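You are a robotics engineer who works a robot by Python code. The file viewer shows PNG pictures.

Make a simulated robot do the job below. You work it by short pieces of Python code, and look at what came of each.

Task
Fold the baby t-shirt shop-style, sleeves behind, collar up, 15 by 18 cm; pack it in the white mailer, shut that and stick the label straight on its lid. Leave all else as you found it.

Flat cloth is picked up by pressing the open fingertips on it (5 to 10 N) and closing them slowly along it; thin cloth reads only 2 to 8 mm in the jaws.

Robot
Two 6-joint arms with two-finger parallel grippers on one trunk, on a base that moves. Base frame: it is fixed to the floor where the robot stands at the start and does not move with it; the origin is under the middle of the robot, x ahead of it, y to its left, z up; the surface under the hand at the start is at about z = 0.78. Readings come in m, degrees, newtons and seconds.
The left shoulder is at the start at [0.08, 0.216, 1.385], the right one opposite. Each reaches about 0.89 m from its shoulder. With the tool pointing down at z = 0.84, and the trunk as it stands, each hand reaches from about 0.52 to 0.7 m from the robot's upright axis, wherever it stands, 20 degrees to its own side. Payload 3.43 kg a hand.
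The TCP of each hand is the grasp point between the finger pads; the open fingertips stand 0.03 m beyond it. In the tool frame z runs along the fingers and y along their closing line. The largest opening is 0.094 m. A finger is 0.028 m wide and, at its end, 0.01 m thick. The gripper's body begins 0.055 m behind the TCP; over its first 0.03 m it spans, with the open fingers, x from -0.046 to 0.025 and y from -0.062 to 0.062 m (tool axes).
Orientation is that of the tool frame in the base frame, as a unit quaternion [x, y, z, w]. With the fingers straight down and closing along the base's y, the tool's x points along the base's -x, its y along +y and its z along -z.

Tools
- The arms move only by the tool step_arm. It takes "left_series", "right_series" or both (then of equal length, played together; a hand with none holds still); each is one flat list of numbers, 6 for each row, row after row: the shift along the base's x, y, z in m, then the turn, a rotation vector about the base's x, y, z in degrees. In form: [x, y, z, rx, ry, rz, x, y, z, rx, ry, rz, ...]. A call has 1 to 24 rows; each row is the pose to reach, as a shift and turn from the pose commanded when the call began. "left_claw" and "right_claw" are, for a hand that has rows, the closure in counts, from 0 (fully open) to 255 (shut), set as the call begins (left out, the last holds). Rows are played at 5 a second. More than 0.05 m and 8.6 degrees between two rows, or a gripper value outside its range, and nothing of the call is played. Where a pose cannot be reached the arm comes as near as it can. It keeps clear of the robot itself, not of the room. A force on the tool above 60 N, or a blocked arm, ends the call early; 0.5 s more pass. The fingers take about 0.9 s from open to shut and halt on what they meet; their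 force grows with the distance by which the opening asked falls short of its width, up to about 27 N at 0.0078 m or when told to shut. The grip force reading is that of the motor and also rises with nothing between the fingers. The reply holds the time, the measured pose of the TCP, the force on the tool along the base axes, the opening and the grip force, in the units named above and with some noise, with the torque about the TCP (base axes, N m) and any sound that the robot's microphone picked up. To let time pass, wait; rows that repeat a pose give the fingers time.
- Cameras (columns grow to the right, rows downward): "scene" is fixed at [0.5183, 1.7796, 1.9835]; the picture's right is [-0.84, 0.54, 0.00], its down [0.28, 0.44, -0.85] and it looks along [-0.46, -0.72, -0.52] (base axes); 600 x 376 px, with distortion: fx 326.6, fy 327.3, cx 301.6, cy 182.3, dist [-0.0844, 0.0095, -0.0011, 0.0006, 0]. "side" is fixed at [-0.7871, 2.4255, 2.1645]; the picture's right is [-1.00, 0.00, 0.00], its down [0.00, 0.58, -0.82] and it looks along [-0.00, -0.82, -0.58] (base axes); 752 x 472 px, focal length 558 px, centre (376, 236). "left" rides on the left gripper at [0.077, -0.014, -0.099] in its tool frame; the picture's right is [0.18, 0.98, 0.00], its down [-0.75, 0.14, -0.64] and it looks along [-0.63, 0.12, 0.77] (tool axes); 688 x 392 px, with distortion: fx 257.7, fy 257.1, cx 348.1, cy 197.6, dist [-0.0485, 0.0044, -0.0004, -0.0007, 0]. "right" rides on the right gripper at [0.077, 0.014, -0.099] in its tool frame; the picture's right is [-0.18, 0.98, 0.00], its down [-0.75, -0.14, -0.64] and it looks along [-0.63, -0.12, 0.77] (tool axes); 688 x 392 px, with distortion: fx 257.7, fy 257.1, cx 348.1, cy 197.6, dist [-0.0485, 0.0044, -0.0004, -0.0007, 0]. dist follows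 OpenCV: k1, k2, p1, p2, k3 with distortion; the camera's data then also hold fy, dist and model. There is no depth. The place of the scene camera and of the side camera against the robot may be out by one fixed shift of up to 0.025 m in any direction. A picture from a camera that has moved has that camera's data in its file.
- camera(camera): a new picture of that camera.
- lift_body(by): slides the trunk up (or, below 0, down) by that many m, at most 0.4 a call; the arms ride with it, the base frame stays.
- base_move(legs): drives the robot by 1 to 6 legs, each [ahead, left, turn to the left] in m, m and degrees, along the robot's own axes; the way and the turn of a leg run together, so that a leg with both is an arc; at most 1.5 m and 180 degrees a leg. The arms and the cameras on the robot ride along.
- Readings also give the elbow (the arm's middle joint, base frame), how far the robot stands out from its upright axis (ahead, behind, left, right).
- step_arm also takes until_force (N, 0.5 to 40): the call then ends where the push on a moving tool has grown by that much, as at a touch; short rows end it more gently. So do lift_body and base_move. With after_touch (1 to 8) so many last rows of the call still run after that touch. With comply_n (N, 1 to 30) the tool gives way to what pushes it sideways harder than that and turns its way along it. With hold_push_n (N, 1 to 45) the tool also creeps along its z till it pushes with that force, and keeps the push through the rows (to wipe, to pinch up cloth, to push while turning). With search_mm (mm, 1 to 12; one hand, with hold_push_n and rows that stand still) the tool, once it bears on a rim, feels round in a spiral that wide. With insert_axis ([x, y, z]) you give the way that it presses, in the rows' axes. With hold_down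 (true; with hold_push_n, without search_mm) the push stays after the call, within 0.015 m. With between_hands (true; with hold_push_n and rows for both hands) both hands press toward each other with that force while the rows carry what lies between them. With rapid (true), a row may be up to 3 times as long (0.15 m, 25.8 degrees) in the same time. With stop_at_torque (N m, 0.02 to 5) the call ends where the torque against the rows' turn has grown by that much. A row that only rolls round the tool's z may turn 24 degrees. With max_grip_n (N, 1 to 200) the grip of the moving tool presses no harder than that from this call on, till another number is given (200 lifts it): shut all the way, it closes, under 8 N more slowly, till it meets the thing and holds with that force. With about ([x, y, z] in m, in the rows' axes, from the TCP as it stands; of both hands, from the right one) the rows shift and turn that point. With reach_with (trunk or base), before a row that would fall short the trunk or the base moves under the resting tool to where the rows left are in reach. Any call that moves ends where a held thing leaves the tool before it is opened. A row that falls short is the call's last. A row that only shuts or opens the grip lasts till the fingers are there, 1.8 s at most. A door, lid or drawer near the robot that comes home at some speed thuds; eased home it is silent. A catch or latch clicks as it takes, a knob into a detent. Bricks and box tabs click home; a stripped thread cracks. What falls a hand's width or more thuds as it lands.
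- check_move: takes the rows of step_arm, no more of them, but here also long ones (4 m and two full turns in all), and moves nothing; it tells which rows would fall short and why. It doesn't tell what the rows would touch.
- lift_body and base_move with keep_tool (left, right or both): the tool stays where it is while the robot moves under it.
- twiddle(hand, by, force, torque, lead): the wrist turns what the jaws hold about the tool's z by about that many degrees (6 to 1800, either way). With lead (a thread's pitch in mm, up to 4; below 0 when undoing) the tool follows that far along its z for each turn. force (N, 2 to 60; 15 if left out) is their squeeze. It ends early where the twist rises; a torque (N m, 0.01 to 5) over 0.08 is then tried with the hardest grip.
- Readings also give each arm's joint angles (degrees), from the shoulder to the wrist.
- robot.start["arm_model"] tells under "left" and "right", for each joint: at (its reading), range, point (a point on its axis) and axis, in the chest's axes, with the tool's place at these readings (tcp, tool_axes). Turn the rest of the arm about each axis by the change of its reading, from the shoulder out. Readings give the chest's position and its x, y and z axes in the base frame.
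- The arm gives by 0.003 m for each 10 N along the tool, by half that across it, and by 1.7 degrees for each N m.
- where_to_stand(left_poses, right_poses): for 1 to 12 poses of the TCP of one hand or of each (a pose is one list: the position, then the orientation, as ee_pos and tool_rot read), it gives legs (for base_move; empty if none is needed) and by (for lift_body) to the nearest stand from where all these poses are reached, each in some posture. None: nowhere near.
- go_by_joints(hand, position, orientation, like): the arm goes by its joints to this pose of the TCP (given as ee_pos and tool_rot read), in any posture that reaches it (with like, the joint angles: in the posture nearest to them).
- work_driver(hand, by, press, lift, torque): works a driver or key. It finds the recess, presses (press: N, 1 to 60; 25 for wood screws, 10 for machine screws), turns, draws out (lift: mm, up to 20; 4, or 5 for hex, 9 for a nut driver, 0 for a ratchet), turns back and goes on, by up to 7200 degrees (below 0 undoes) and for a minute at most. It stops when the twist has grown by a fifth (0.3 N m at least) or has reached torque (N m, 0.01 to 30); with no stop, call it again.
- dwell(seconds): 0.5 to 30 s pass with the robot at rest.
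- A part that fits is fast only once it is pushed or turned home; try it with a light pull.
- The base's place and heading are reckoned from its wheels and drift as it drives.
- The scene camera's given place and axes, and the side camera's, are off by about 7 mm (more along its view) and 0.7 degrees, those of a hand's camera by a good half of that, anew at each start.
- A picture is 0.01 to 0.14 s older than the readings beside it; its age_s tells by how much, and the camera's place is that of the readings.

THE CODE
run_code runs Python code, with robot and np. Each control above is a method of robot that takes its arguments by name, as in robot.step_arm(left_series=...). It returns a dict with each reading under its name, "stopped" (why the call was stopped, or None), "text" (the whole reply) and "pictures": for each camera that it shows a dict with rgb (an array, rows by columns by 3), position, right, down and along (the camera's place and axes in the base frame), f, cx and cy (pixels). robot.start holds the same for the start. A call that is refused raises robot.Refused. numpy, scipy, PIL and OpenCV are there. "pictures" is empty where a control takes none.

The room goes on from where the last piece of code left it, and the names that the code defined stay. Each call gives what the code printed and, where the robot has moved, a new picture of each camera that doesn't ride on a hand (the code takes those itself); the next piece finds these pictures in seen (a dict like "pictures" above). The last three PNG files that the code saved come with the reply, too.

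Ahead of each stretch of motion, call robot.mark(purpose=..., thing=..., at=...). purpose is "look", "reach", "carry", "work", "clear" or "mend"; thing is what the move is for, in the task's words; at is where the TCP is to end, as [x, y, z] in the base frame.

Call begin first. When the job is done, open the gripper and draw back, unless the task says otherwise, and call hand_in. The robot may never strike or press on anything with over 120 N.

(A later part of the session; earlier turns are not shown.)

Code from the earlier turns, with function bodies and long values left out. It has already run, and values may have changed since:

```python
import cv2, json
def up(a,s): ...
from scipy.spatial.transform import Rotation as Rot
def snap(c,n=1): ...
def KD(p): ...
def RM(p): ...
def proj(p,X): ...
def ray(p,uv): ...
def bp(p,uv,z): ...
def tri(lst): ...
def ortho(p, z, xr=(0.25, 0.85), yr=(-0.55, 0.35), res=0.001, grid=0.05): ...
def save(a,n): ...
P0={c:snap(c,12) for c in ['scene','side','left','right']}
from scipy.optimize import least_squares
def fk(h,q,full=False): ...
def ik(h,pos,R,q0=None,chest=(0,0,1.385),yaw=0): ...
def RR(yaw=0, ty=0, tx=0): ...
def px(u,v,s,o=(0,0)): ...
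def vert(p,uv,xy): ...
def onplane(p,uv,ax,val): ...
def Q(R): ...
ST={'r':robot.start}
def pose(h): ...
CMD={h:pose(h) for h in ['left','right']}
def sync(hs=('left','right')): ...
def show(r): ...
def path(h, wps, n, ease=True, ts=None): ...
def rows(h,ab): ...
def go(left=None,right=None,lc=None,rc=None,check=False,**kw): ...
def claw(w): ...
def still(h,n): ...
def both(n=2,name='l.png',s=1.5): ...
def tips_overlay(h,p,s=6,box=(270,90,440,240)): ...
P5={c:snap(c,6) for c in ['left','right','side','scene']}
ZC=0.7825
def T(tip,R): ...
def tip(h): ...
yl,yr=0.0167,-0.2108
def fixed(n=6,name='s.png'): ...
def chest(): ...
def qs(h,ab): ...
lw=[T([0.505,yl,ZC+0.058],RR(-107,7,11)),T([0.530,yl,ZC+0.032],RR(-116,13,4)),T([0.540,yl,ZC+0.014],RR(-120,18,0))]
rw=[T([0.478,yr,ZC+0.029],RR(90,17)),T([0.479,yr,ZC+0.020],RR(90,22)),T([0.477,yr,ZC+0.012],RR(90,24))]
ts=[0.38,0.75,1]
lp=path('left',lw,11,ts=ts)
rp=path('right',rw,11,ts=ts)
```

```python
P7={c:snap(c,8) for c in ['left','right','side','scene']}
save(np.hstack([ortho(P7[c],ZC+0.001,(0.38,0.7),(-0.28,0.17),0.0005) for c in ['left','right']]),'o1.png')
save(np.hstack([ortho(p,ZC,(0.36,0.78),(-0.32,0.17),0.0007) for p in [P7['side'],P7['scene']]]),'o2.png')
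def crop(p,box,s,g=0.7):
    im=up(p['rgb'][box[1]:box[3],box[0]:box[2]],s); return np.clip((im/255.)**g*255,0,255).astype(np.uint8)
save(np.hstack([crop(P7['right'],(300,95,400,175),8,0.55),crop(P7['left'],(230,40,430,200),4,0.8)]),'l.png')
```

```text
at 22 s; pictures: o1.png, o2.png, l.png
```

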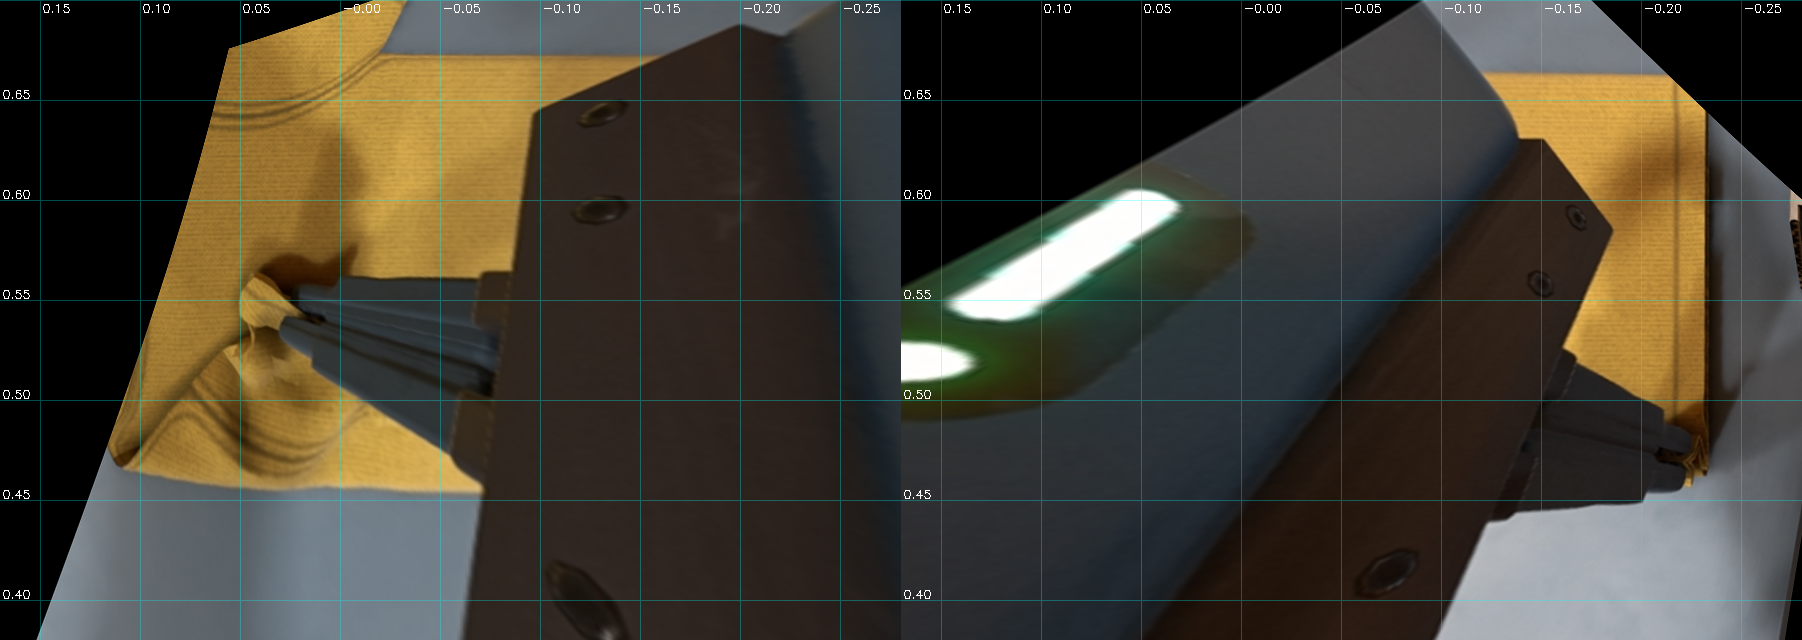

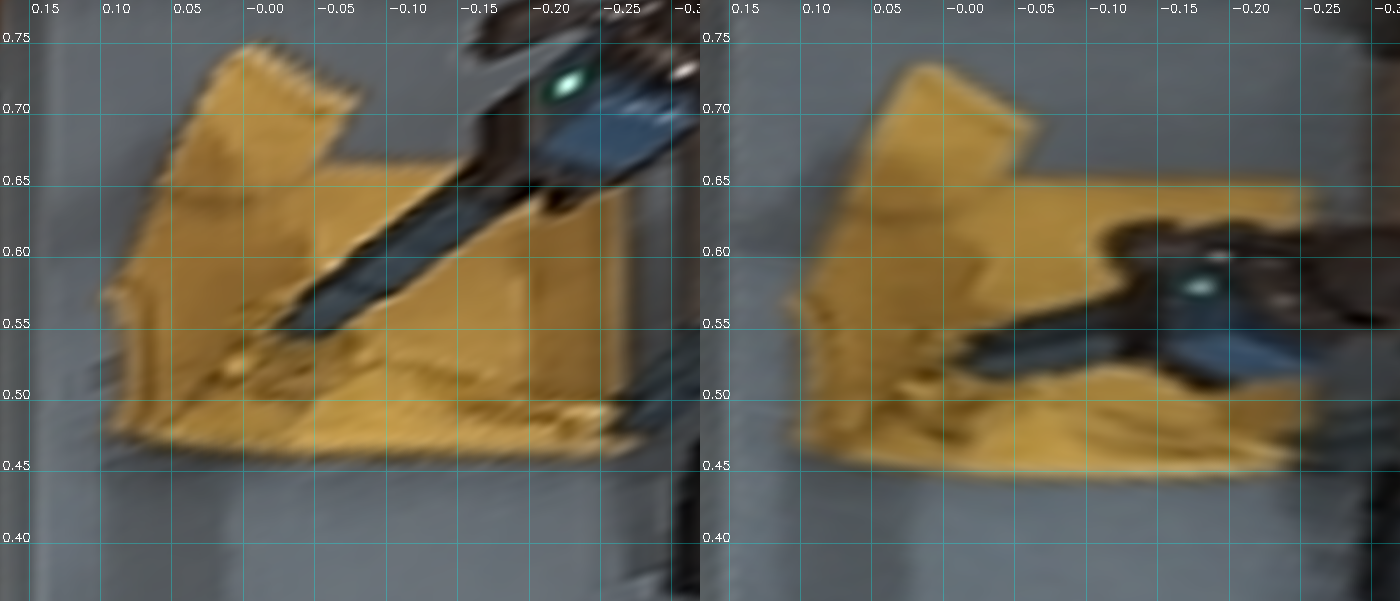

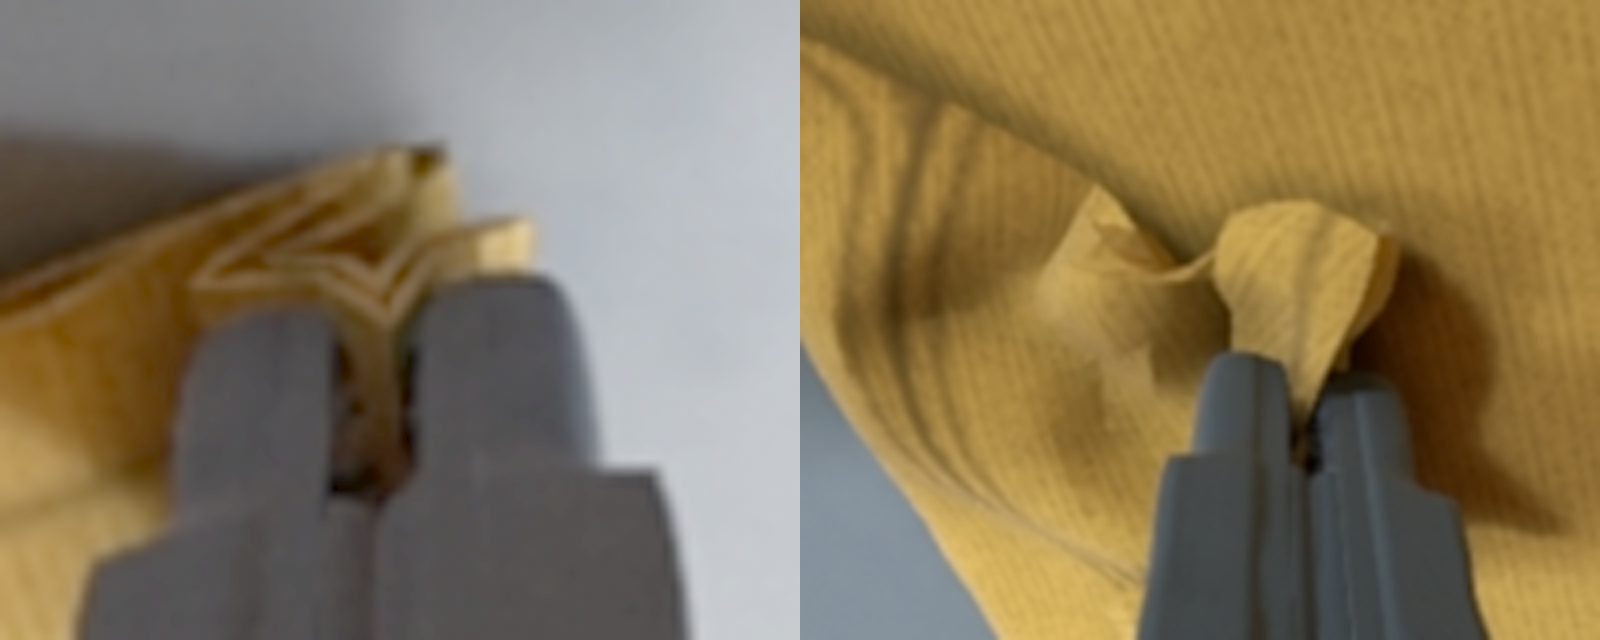

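```python
robot.mark(purpose='work',thing='stroke the folded near edge of the baby t-shirt flat',at=[0.59,-0.01,0.83])
lw=[T([0.541,yl,0.7955],RR(-120,12)),T([0.552,yl-0.006,0.7925],RR(-120,4)),T([0.580,yl-0.023,0.7905],RR(-120,0)),T([0.600,yl-0.03,0.81],RR(-120,0))]
rw=[T([0.477,yr,0.7925],RR(90,16)),T([0.488,yr,0.7905],RR(90,6)),T([0.520,yr,0.789],RR(90,0)),T([0.540,yr,0.805],RR(90,0))]
ts=[0.25,0.45,0.8,1]
lp=path('left',lw,14,ts=ts,ease=False); rp=path('right',rw,14,ts=ts,ease=False)
r=go(lp,rp,lc=claw(0.015),rc=claw(0.015))
P8=both()
_=fixed()
```

```text
t 25.3 stopped: None chest [0.0598, -0.17, 1.3849]
  left [ 0.6004 -0.0136  0.8399] z-axis [-0.004 -0.005 -1.   ] y-axis [ 0.868 -0.496 -0.001] F [0.2, 0.8, 1.2] w 0.015 g 0.1 q [-7.3, 17.8, 0.0, 77.7, 0.3, -95.8, -112.5]
  right [ 0.537  -0.2113  0.8315] z-axis [ 0.014 -0.006 -1.   ] y-axis [-1.     0.003 -0.014] F [-0.4, 0.9, -2.6] w 0.0152 g 0.3 q [-23.9, 12.0, 0.0, 84.4, -0.6, -95.8, -66.0]
  > left joints allow a turn about the tool's z of: [60.0, -280.0]
  > right joints allow a turn about the tool's z of: [230.0, -100.0]
at 25 s; pictures: scene, side, l.png, s.png
```

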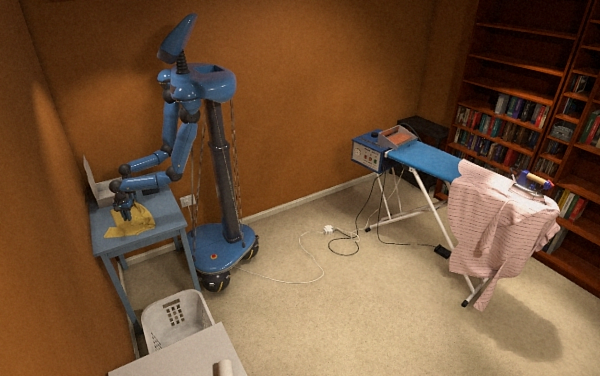

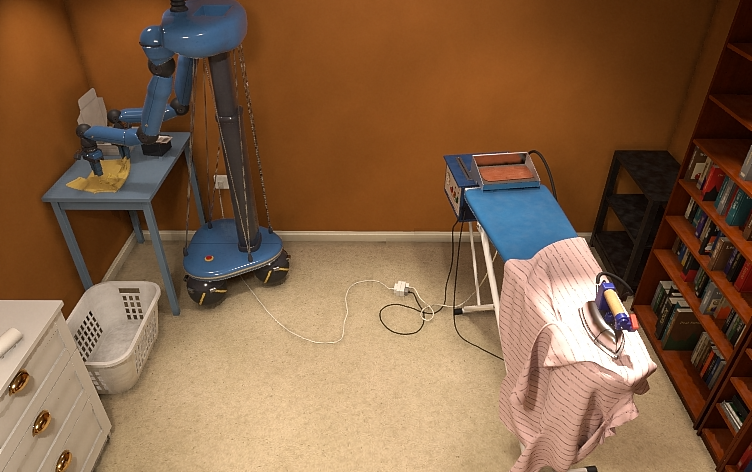

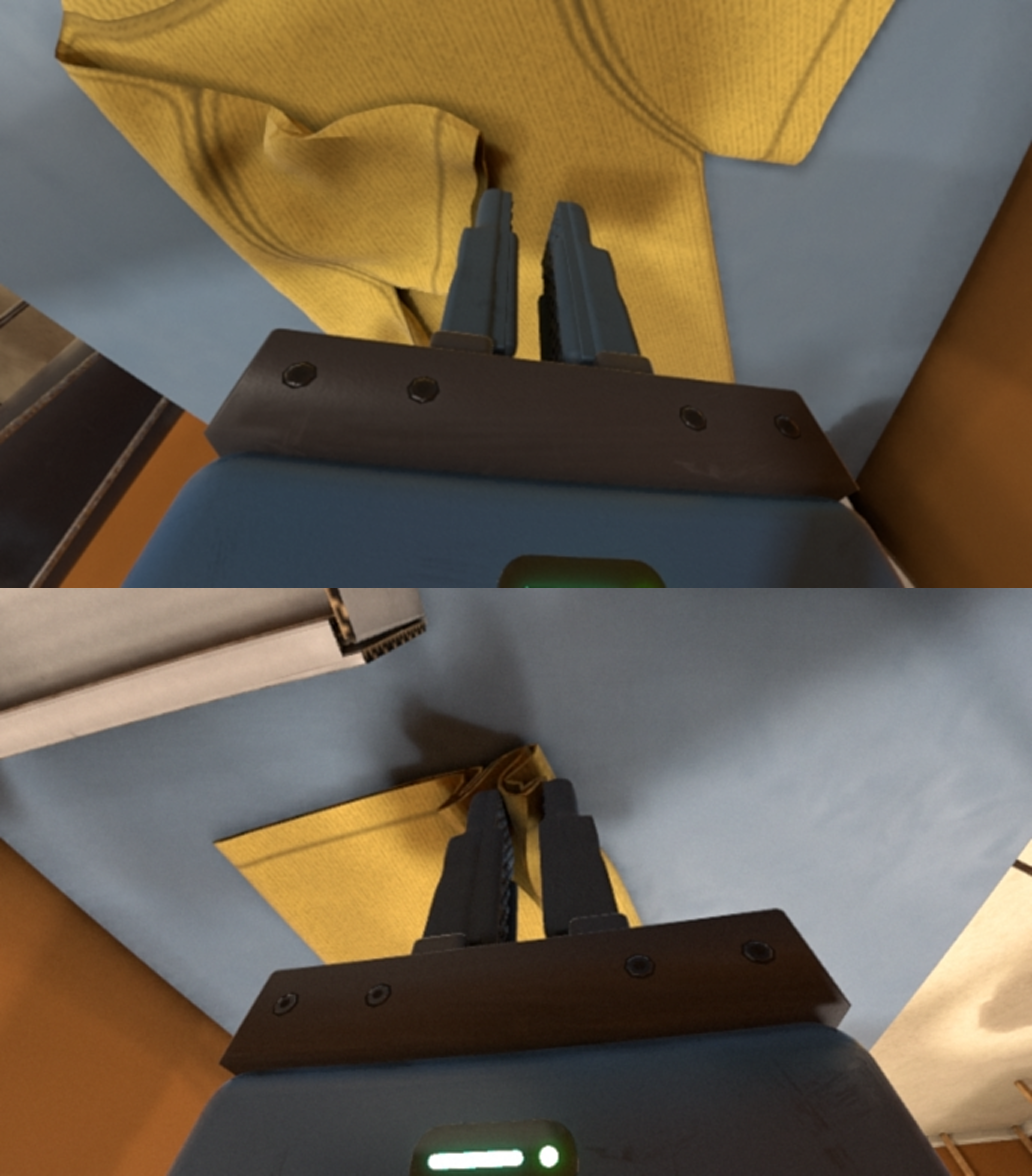

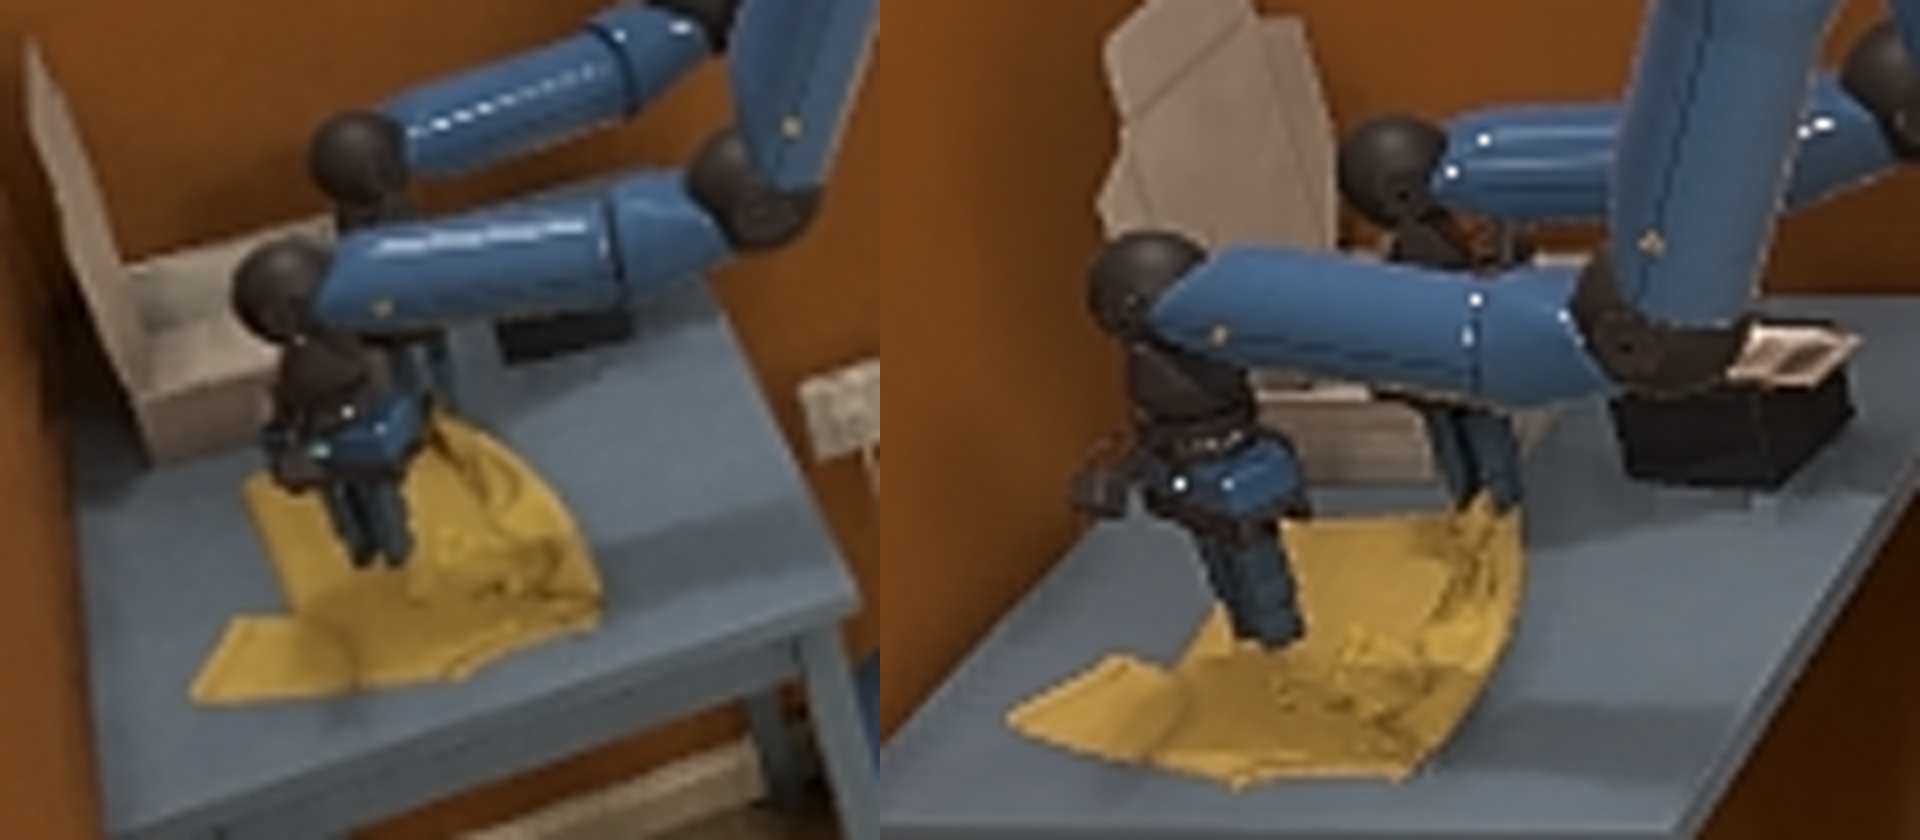

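```python
P8={c:snap(c,8) for c in ['left','right','side','scene']}
save(np.hstack([ortho(P8[c],ZC+0.001,(0.4,0.76),(-0.28,0.17),0.0005) for c in ['left','right']]),'o1.png')
save(np.hstack([ortho(p,ZC,(0.36,0.78),(-0.32,0.17),0.0007) for p in [P8['side'],P8['scene']]]),'o2.png')
save(crop(P8['right'],(250,85,430,235),8,0.55),'l.png')
```

```text
at 25 s; pictures: o1.png, o2.png, l.png
```

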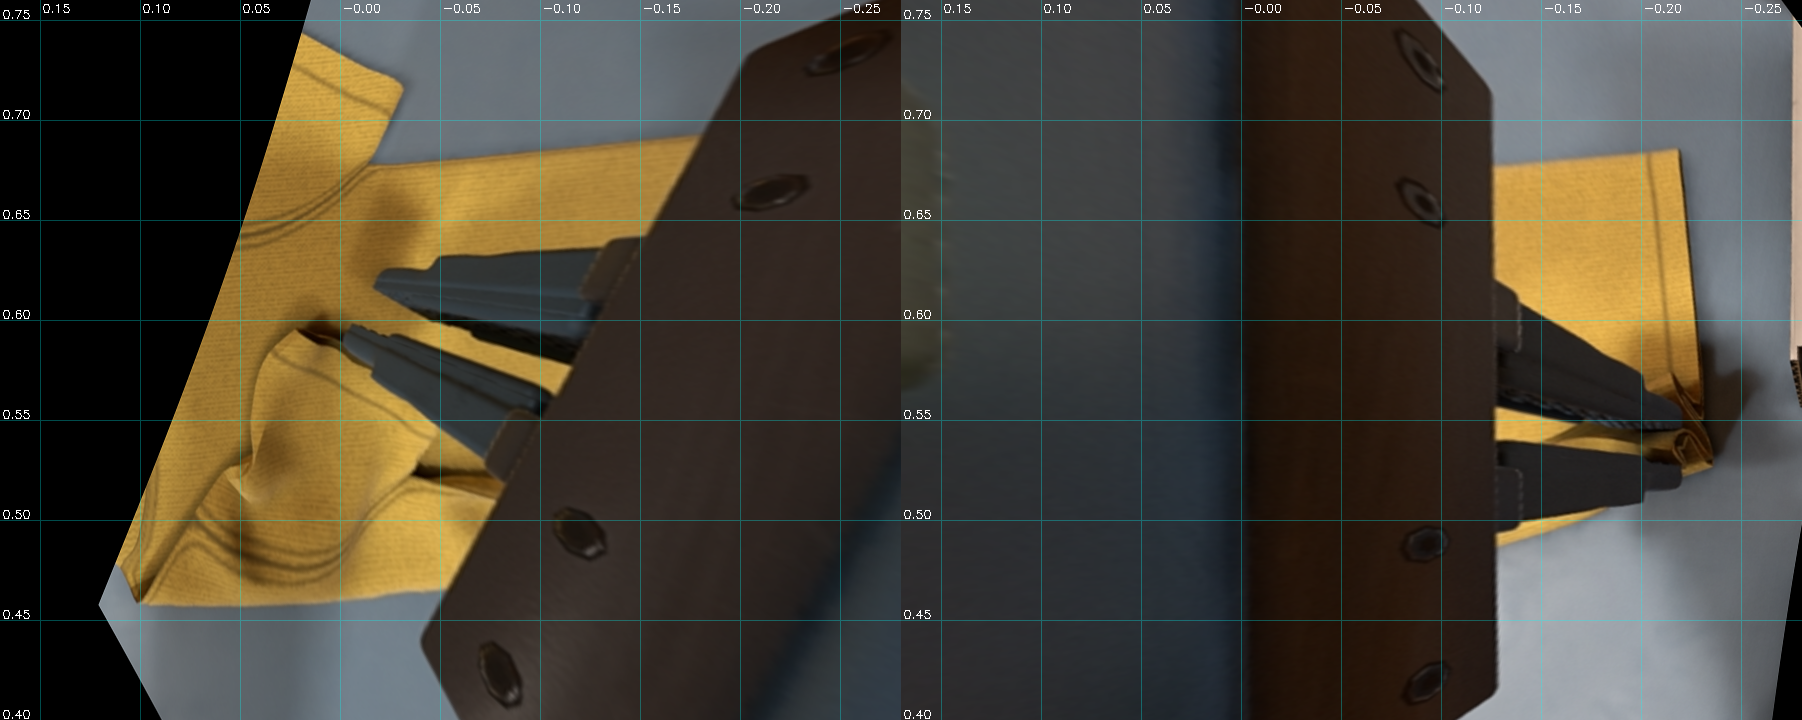

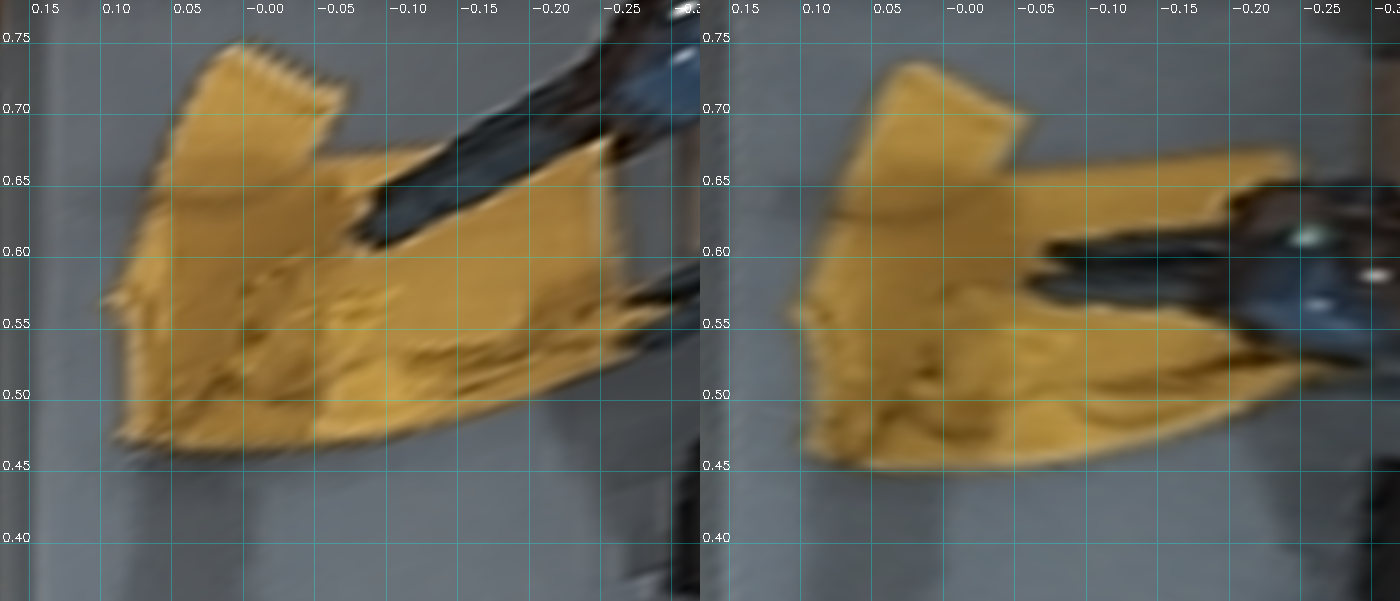

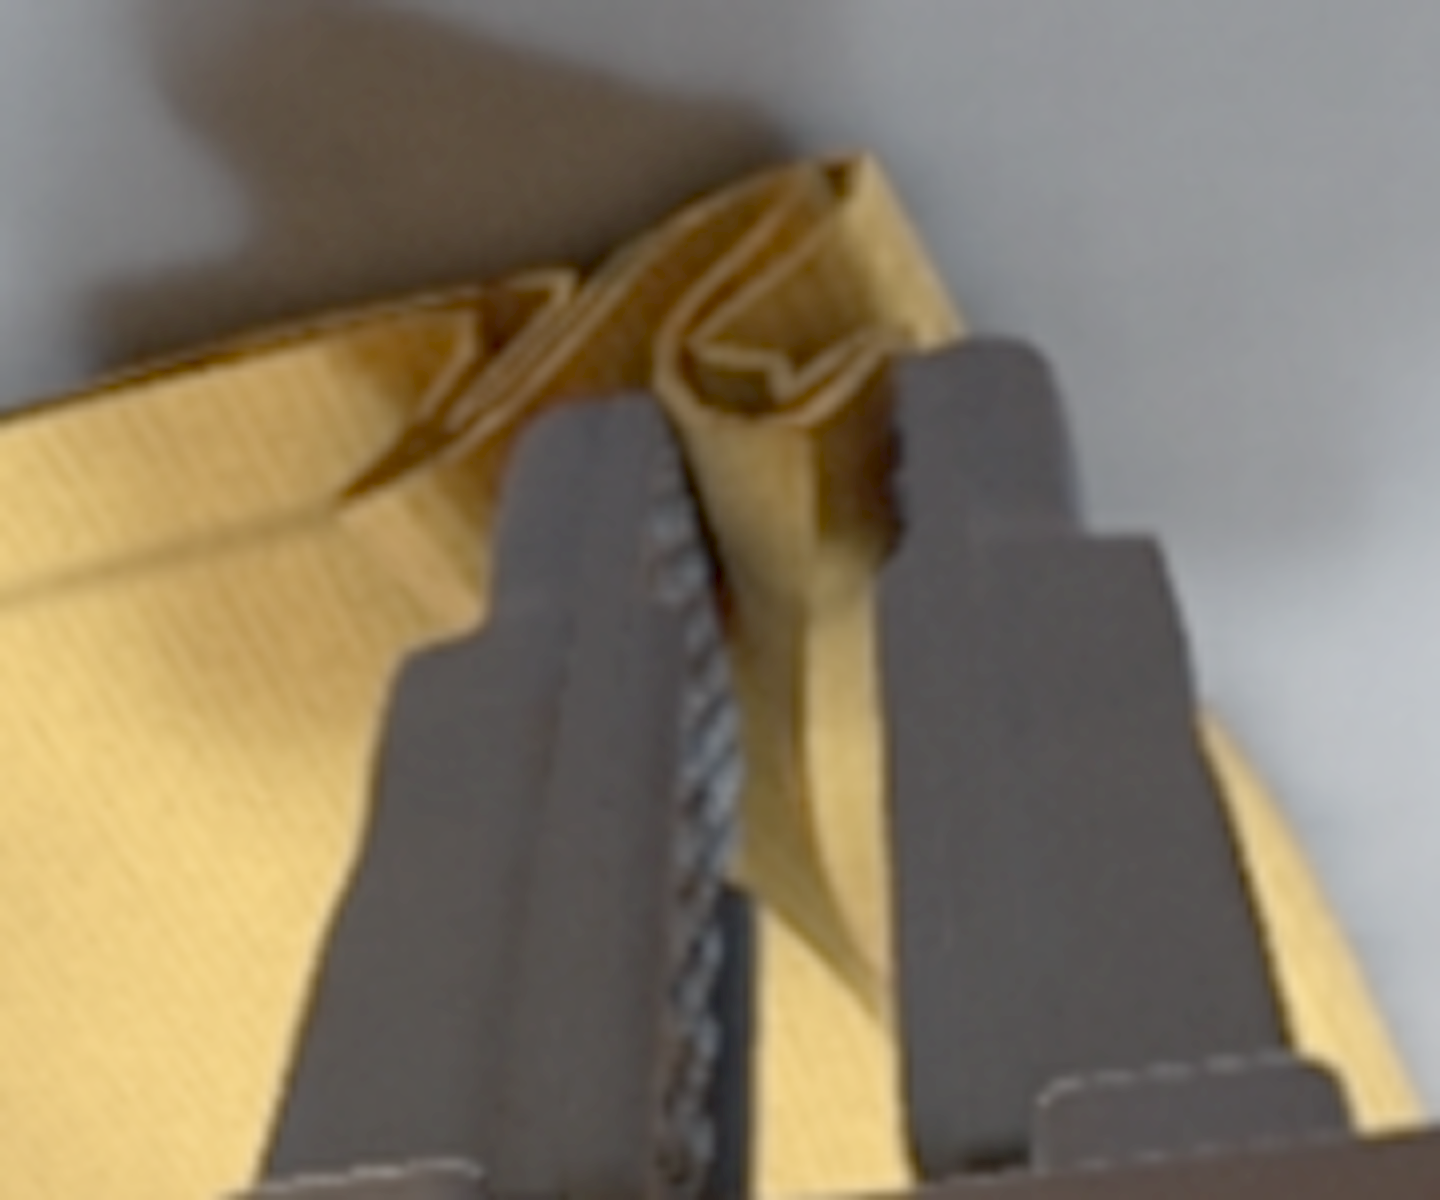

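```python
robot.mark(purpose='mend',thing='hem corner of the baby t-shirt',at=[0.528,-0.211,0.83])
sync()
p,R=CMD['right']; R=RR(90)
rp=[(p,R),(p+[-0.003,0,-0.001],R),(p+[-0.007,0,-0.002],R),(p+[-0.009,0,-0.002],R),(p+[-0.009,0,-0.002],R)]
r=go(None,rp,rc=claw(0.034))
P9={c:snap(c,8) for c in ['right']}
save(crop(P9['right'],(240,75,440,235),6,0.55),'l.png')
_=fixed()
```

```text
t 26.4 stopped: None chest [0.0596, -0.17, 1.3849]
  left [ 0.6005 -0.0133  0.8394] z-axis [-0.004 -0.005 -1.   ] y-axis [ 0.868 -0.496 -0.001] F [0.2, 1.1, 1.5] w 0.015 g 0.1 q [-7.3, 17.9, 0.0, 77.5, 0.4, -95.7, -112.5]
  right [ 0.5278 -0.2113  0.8298] z-axis [ 0.004  0.001 -1.   ] y-axis [-1.     0.003 -0.004] F [2.4, 1.0, -1.2] w 0.0342 g 0.0 q [-24.1, 10.9, 0.0, 85.6, 0.0, -96.3, -65.7]
  > right joints allow a turn about the tool's z of: [230.0, -100.0]
at 26 s; pictures: scene, side, l.png, s.png
```

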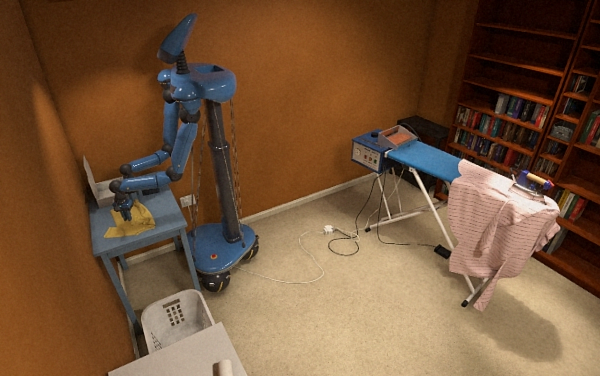

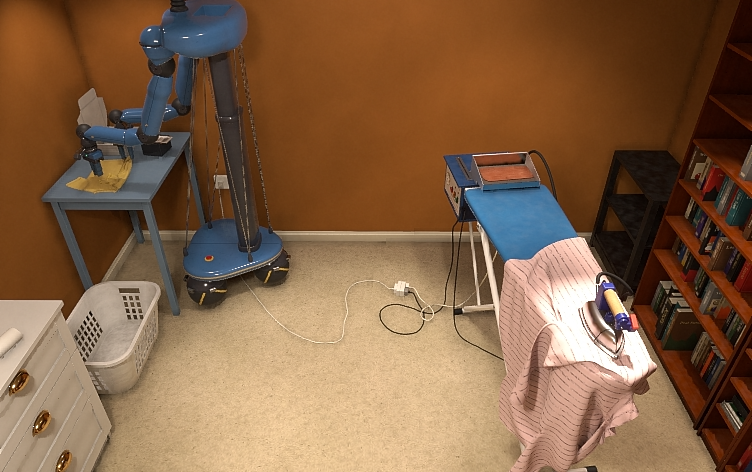

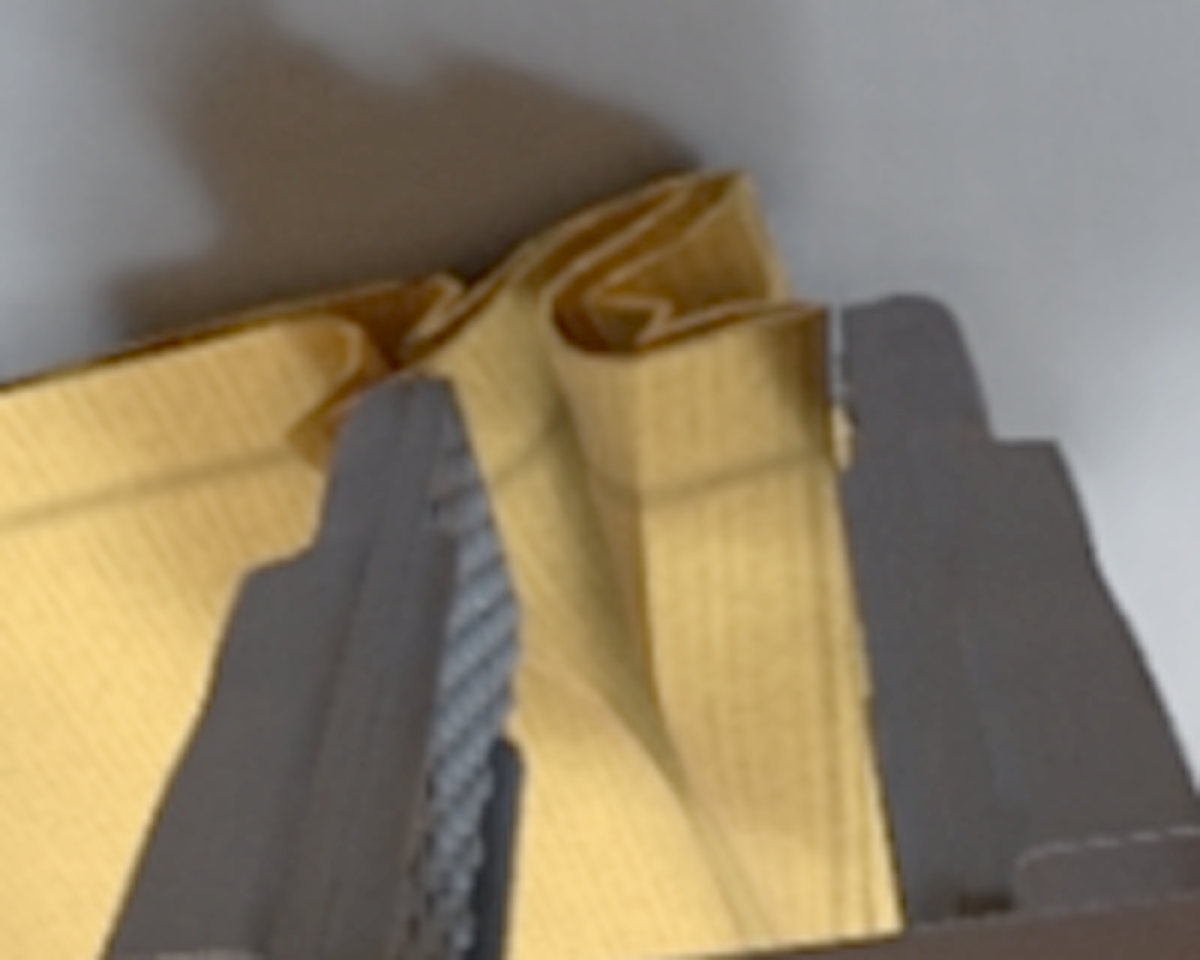

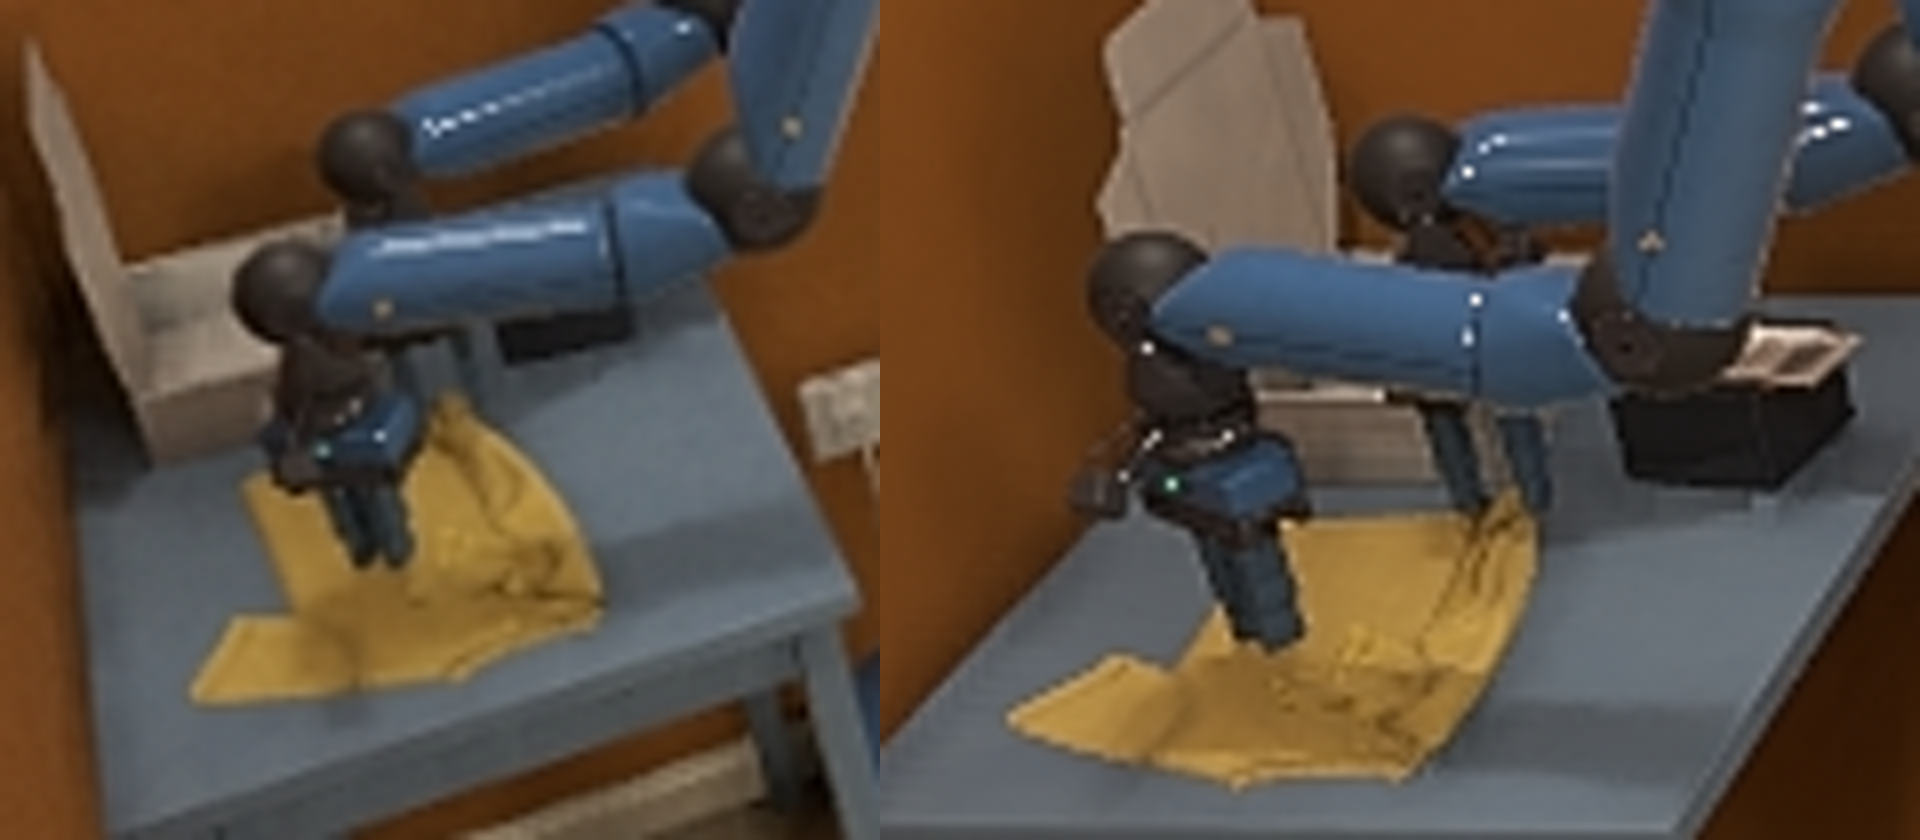

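```python
p=P9['right']; o=(240,75)
pts={'edge':(826,308),'mid':(640,355),'curl':(545,305),'foldtop':(745,175),'foldbot':(700,172),'pleatbot':(450,278),'pleattop':(290,435),'otip_in':(843,308),'itip_in':(445,378)}
for y in (-0.230,-0.225,-0.220):
    print(y,{k:onplane(p,px(*uv,6,o),1,y)[[0,2]].round(4).tolist() for k,uv in pts.items()})
print(bp(p,[px(745,175,6,o),px(450,278,6,o),px(2,385,6,o)],0.783))
P9.update({c:snap(c,16) for c in ['side','scene']})
save(np.hstack([crop(P9['side'],(112,150,146,184),24,0.9),crop(P9['scene'],(124,192,158,226),24,0.9)]),'s.png')
```

```text
-0.23 {'edge': [0.5086, 0.8039], 'mid': [0.5249, 0.8068], 'curl': [0.534, 0.793], 'foldtop': [0.514, 0.7694], 'foldbot': [0.5187, 0.7661], 'pleatbot': [0.5443, 0.7824], 'pleattop': [0.5556, 0.8104], 'otip_in': [0.5072, 0.8045], 'itip_in': [0.5424, 0.8046]}
-0.225 {'edge': [0.5083, 0.7933], 'mid': [0.5259, 0.7964], 'curl': [0.5358, 0.7814], 'foldtop': [0.5142, 0.7557], 'foldbot': [0.5192, 0.7522], 'pleatbot': [0.547, 0.7699], 'pleattop': [0.5593, 0.8002], 'otip_in': [0.5068, 0.7939], 'itip_in': [0.5449, 0.794]}
-0.22 {'edge': [0.5079, 0.7826], 'mid': [0.527, 0.786], 'curl': [0.5376, 0.7698], 'foldtop': [0.5143, 0.7421], 'foldbot': [0.5197, 0.7383], 'pleatbot': [0.5497, 0.7574], 'pleattop': [0.563, 0.7901], 'otip_in': [0.5063, 0.7833], 'itip_in': [0.5475, 0.7834]}
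[[ 0.5139 -0.235   0.783 ]
 [ 0.5442 -0.2302  0.783 ]
 [ 0.5933 -0.2279  0.783 ]]
at 26 s; pictures: s.png
```

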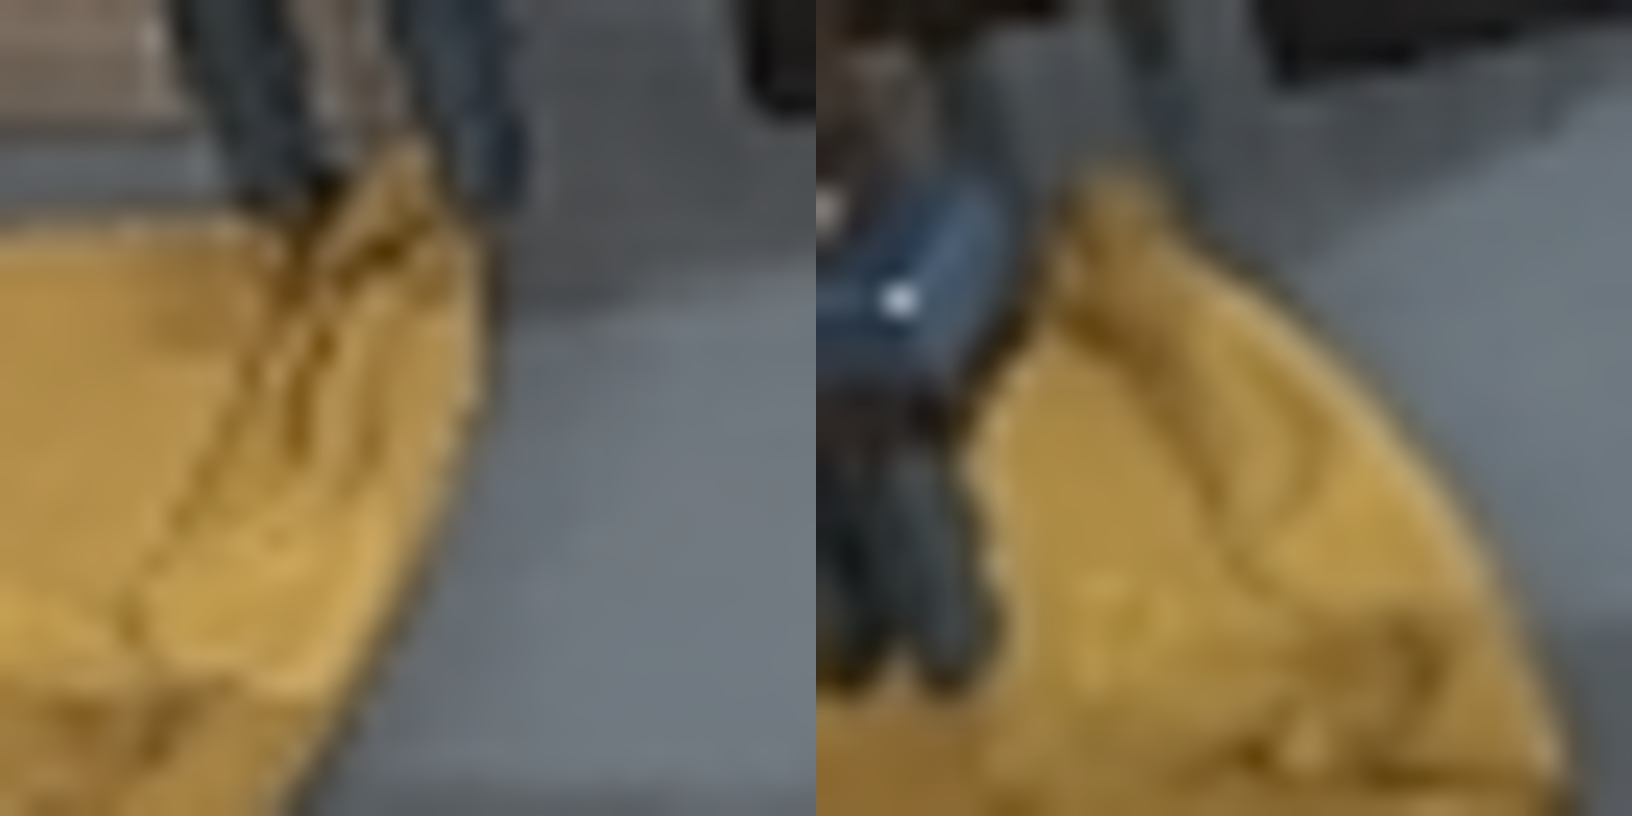

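```python
def marks(p,box,s,pts,g=0.9,polys=()):
    im=crop(p,box,s,g).copy()
    for i,X in enumerate(pts):
        uv=(proj(p,X)-box[:2]+.5)*s-.5; cv2.circle(im,tuple(int(round(v)) for v in uv),4,(255,0,0),-1); cv2.putText(im,str(i),(int(uv[0])+5,int(uv[1])),0,0.5,(255,255,255),1)
    for pl in polys:
        uv=(proj(p,pl)-box[:2]+.5)*s-.5; cv2.polylines(im,[uv.round().astype(np.int32)],True,(0,255,0),1)
    return im
def finger_polys(h):
    pos,R=pose(h); w=ST['r'][h+'_grip_width']; out=[]
    for sg in (-1,1):
        out.append(np.array([pos+R@np.array([x,sg*(w/2+t),0.03]) for x,t in [(0.014,0),(0.014,0.01),(-0.014,0.01),(-0.014,0)]]))
        out.append(np.array([pos+R@np.array([x,sg*(w/2),z]) for x,z in [(0.014,0.03),(0.014,0),(-0.014,0),(-0.014,0.03)]]))
    return out
# calibrate fixed cameras on known start points (rotation only)
def fit(p,X,uv):
    def mk(v):
        q=dict(p); R=RM(p)@Rot.from_rotvec(v[:3]).as_matrix(); q['right'],q['down'],q['along']=R; q['position']=p['position']+v[3:]; return q
    s=least_squares(lambda v:np.r_[(proj(mk(v),X)-uv).ravel()/0.4,v[:3]/0.012,v[3:]/0.02],np.zeros(6)); q=mk(s.x); print(s.x,(proj(q,X)-uv).round(2).tolist()); return {k:q[k] for k in ['right','down','along','position']}
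Xk=np.array([[0.408,-0.229,0.7825],[0.678,-0.229,0.7825],[0.497,0.132,0.7825],[0.590,0.131,0.7825],[0.329,0.039,0.7825],[0.556,-0.278,0.781]])
uvS=np.array([px(u-875,v,7,(60,80)) for u,v in [(1522,553),(1174,553),(1232,800),(1082,797),(1513,730),(1349,526)]])
uvC=np.array([px(u,v,7,(70,145)) for u,v in [(592,361),(296,443),(577,602),(442,643),(746,478),(421,384)]])
CAL={'side':fit(P0['side'],Xk,uvS),'scene':fit(P0['scene'],Xk,uvC)}
def cal(p,c): q=dict(p); q.update(CAL[c]); return q
cands=[onplane(p,px(826,308,6,o),1,y) for y in (-0.225,-0.23,-0.235,-0.24)]
print(cands)
save(np.hstack([marks(cal(P9['side'],'side'),(112,150,146,184),24,cands,polys=finger_polys('right')),marks(cal(P9['scene'],'scene'),(124,192,158,226),24,cands,polys=finger_polys('right'))]),'s.png')
```

```text
[-0.0055  0.001   0.0001  0.0093  0.0103  0.0037] [[0.29, -0.01], [-0.69, 0.11], [-1.16, -0.19], [0.97, 0.18], [0.01, -0.02], [0.6, -0.07]]
[-0.0019 -0.0017 -0.008  -0.0008 -0.0002 -0.0094] [[0.19, -0.22], [-0.71, 0.49], [-1.12, 0.14], [1.27, -0.34], [-0.04, 0.26], [0.39, -0.32]]
[array([ 0.5083, -0.225 ,  0.7933]), array([ 0.5086, -0.23  ,  0.8039]), array([ 0.509 , -0.235 ,  0.8146]), array([ 0.5093, -0.24  ,  0.8253])]
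at 26 s; pictures: s.png
```

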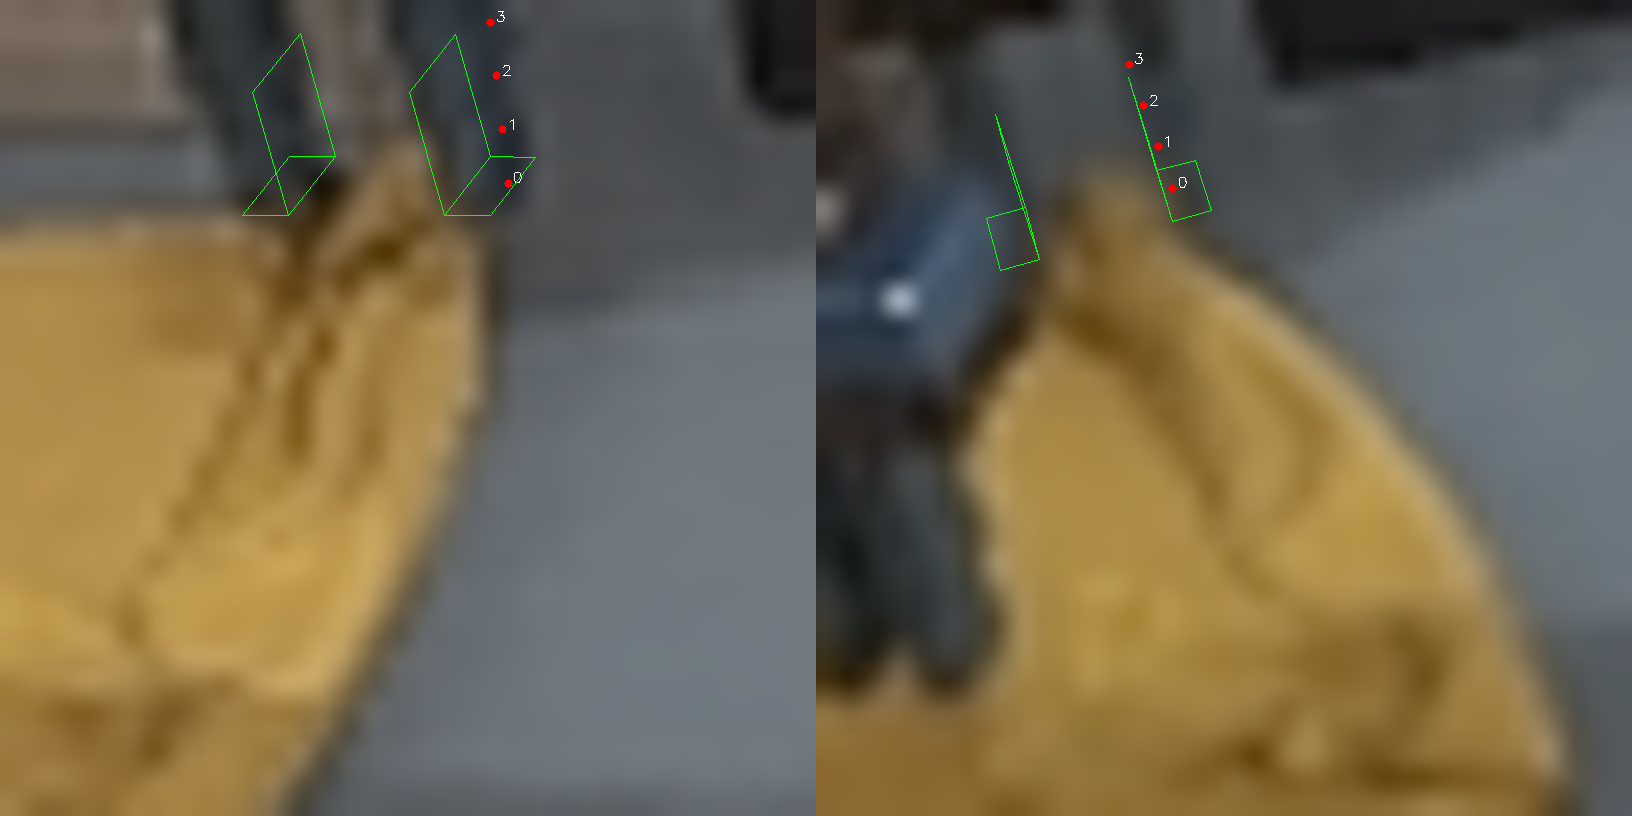

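```python
def byouter(pt,ty,w,y):  # pose from the place of the lower (robot-side) pad tip
    R=RR(90,ty); c=np.array([pt[0],y,pt[1]])-R[:,1]*w/2; return T(c,R)
rw=[byouter((0.507,0.801),-10,0.032,-0.213),byouter((0.503,0.800),-26,0.028,-0.220),byouter((0.505,0.793),-35,0.028,-0.222),byouter((0.5125,0.7905),-35,0.028,-0.222)]
rp=path('right',rw,11,ts=[0.25,0.55,0.8,1],ease=False); print(qs('right',rp))
r=go(None,rp,rc=claw(0.028))
P10={c:snap(c,8) for c in ['right','side','scene']}
save(crop(P10['right'],(240,75,440,235),6,0.55),'l.png')
save(np.hstack([marks(cal(P10['side'],'side'),(112,145,156,184),20,[],polys=finger_polys('right')),marks(cal(P10['scene'],'scene'),(124,187,168,226),20,[],polys=finger_polys('right'))]),'s.png')
```

```text
[(-94, 89, 0.0), (-91, 92, 0.0), (-88, 95, 0.0), (-84, 98, 0.0), (-79, 100, 0.0), (-74, 102, 0.0), (-70, 102, 0.0), (-66, 102, 0.0), (-63, 101, 0.0), (-63, 101, 0.0), (-62, 100, 0.0)]
t 29.1 stopped: None chest [0.0596, -0.17, 1.3849]
  left [ 0.6005 -0.0133  0.8394] z-axis [-0.004 -0.005 -1.   ] y-axis [ 0.868 -0.496 -0.001] F [0.1, 0.7, 0.7] w 0.015 g 0.0 q [-7.3, 17.9, 0.0, 77.5, 0.4, -95.7, -112.5]
  right [ 0.5067 -0.2217  0.8233] z-axis [ 0.577 -0.001 -0.817] y-axis [-0.817  0.003 -0.577] F [0.0, 0.8, -1.3] w 0.0272 g 0.1 q [-33.3, -9.1, 0.0, 100.3, -21.0, -62.4, -51.6]
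  > right joints allow a turn about the tool's z of: [220.0, -120.0]
at 29 s; pictures: scene, side, l.png, s.png
```

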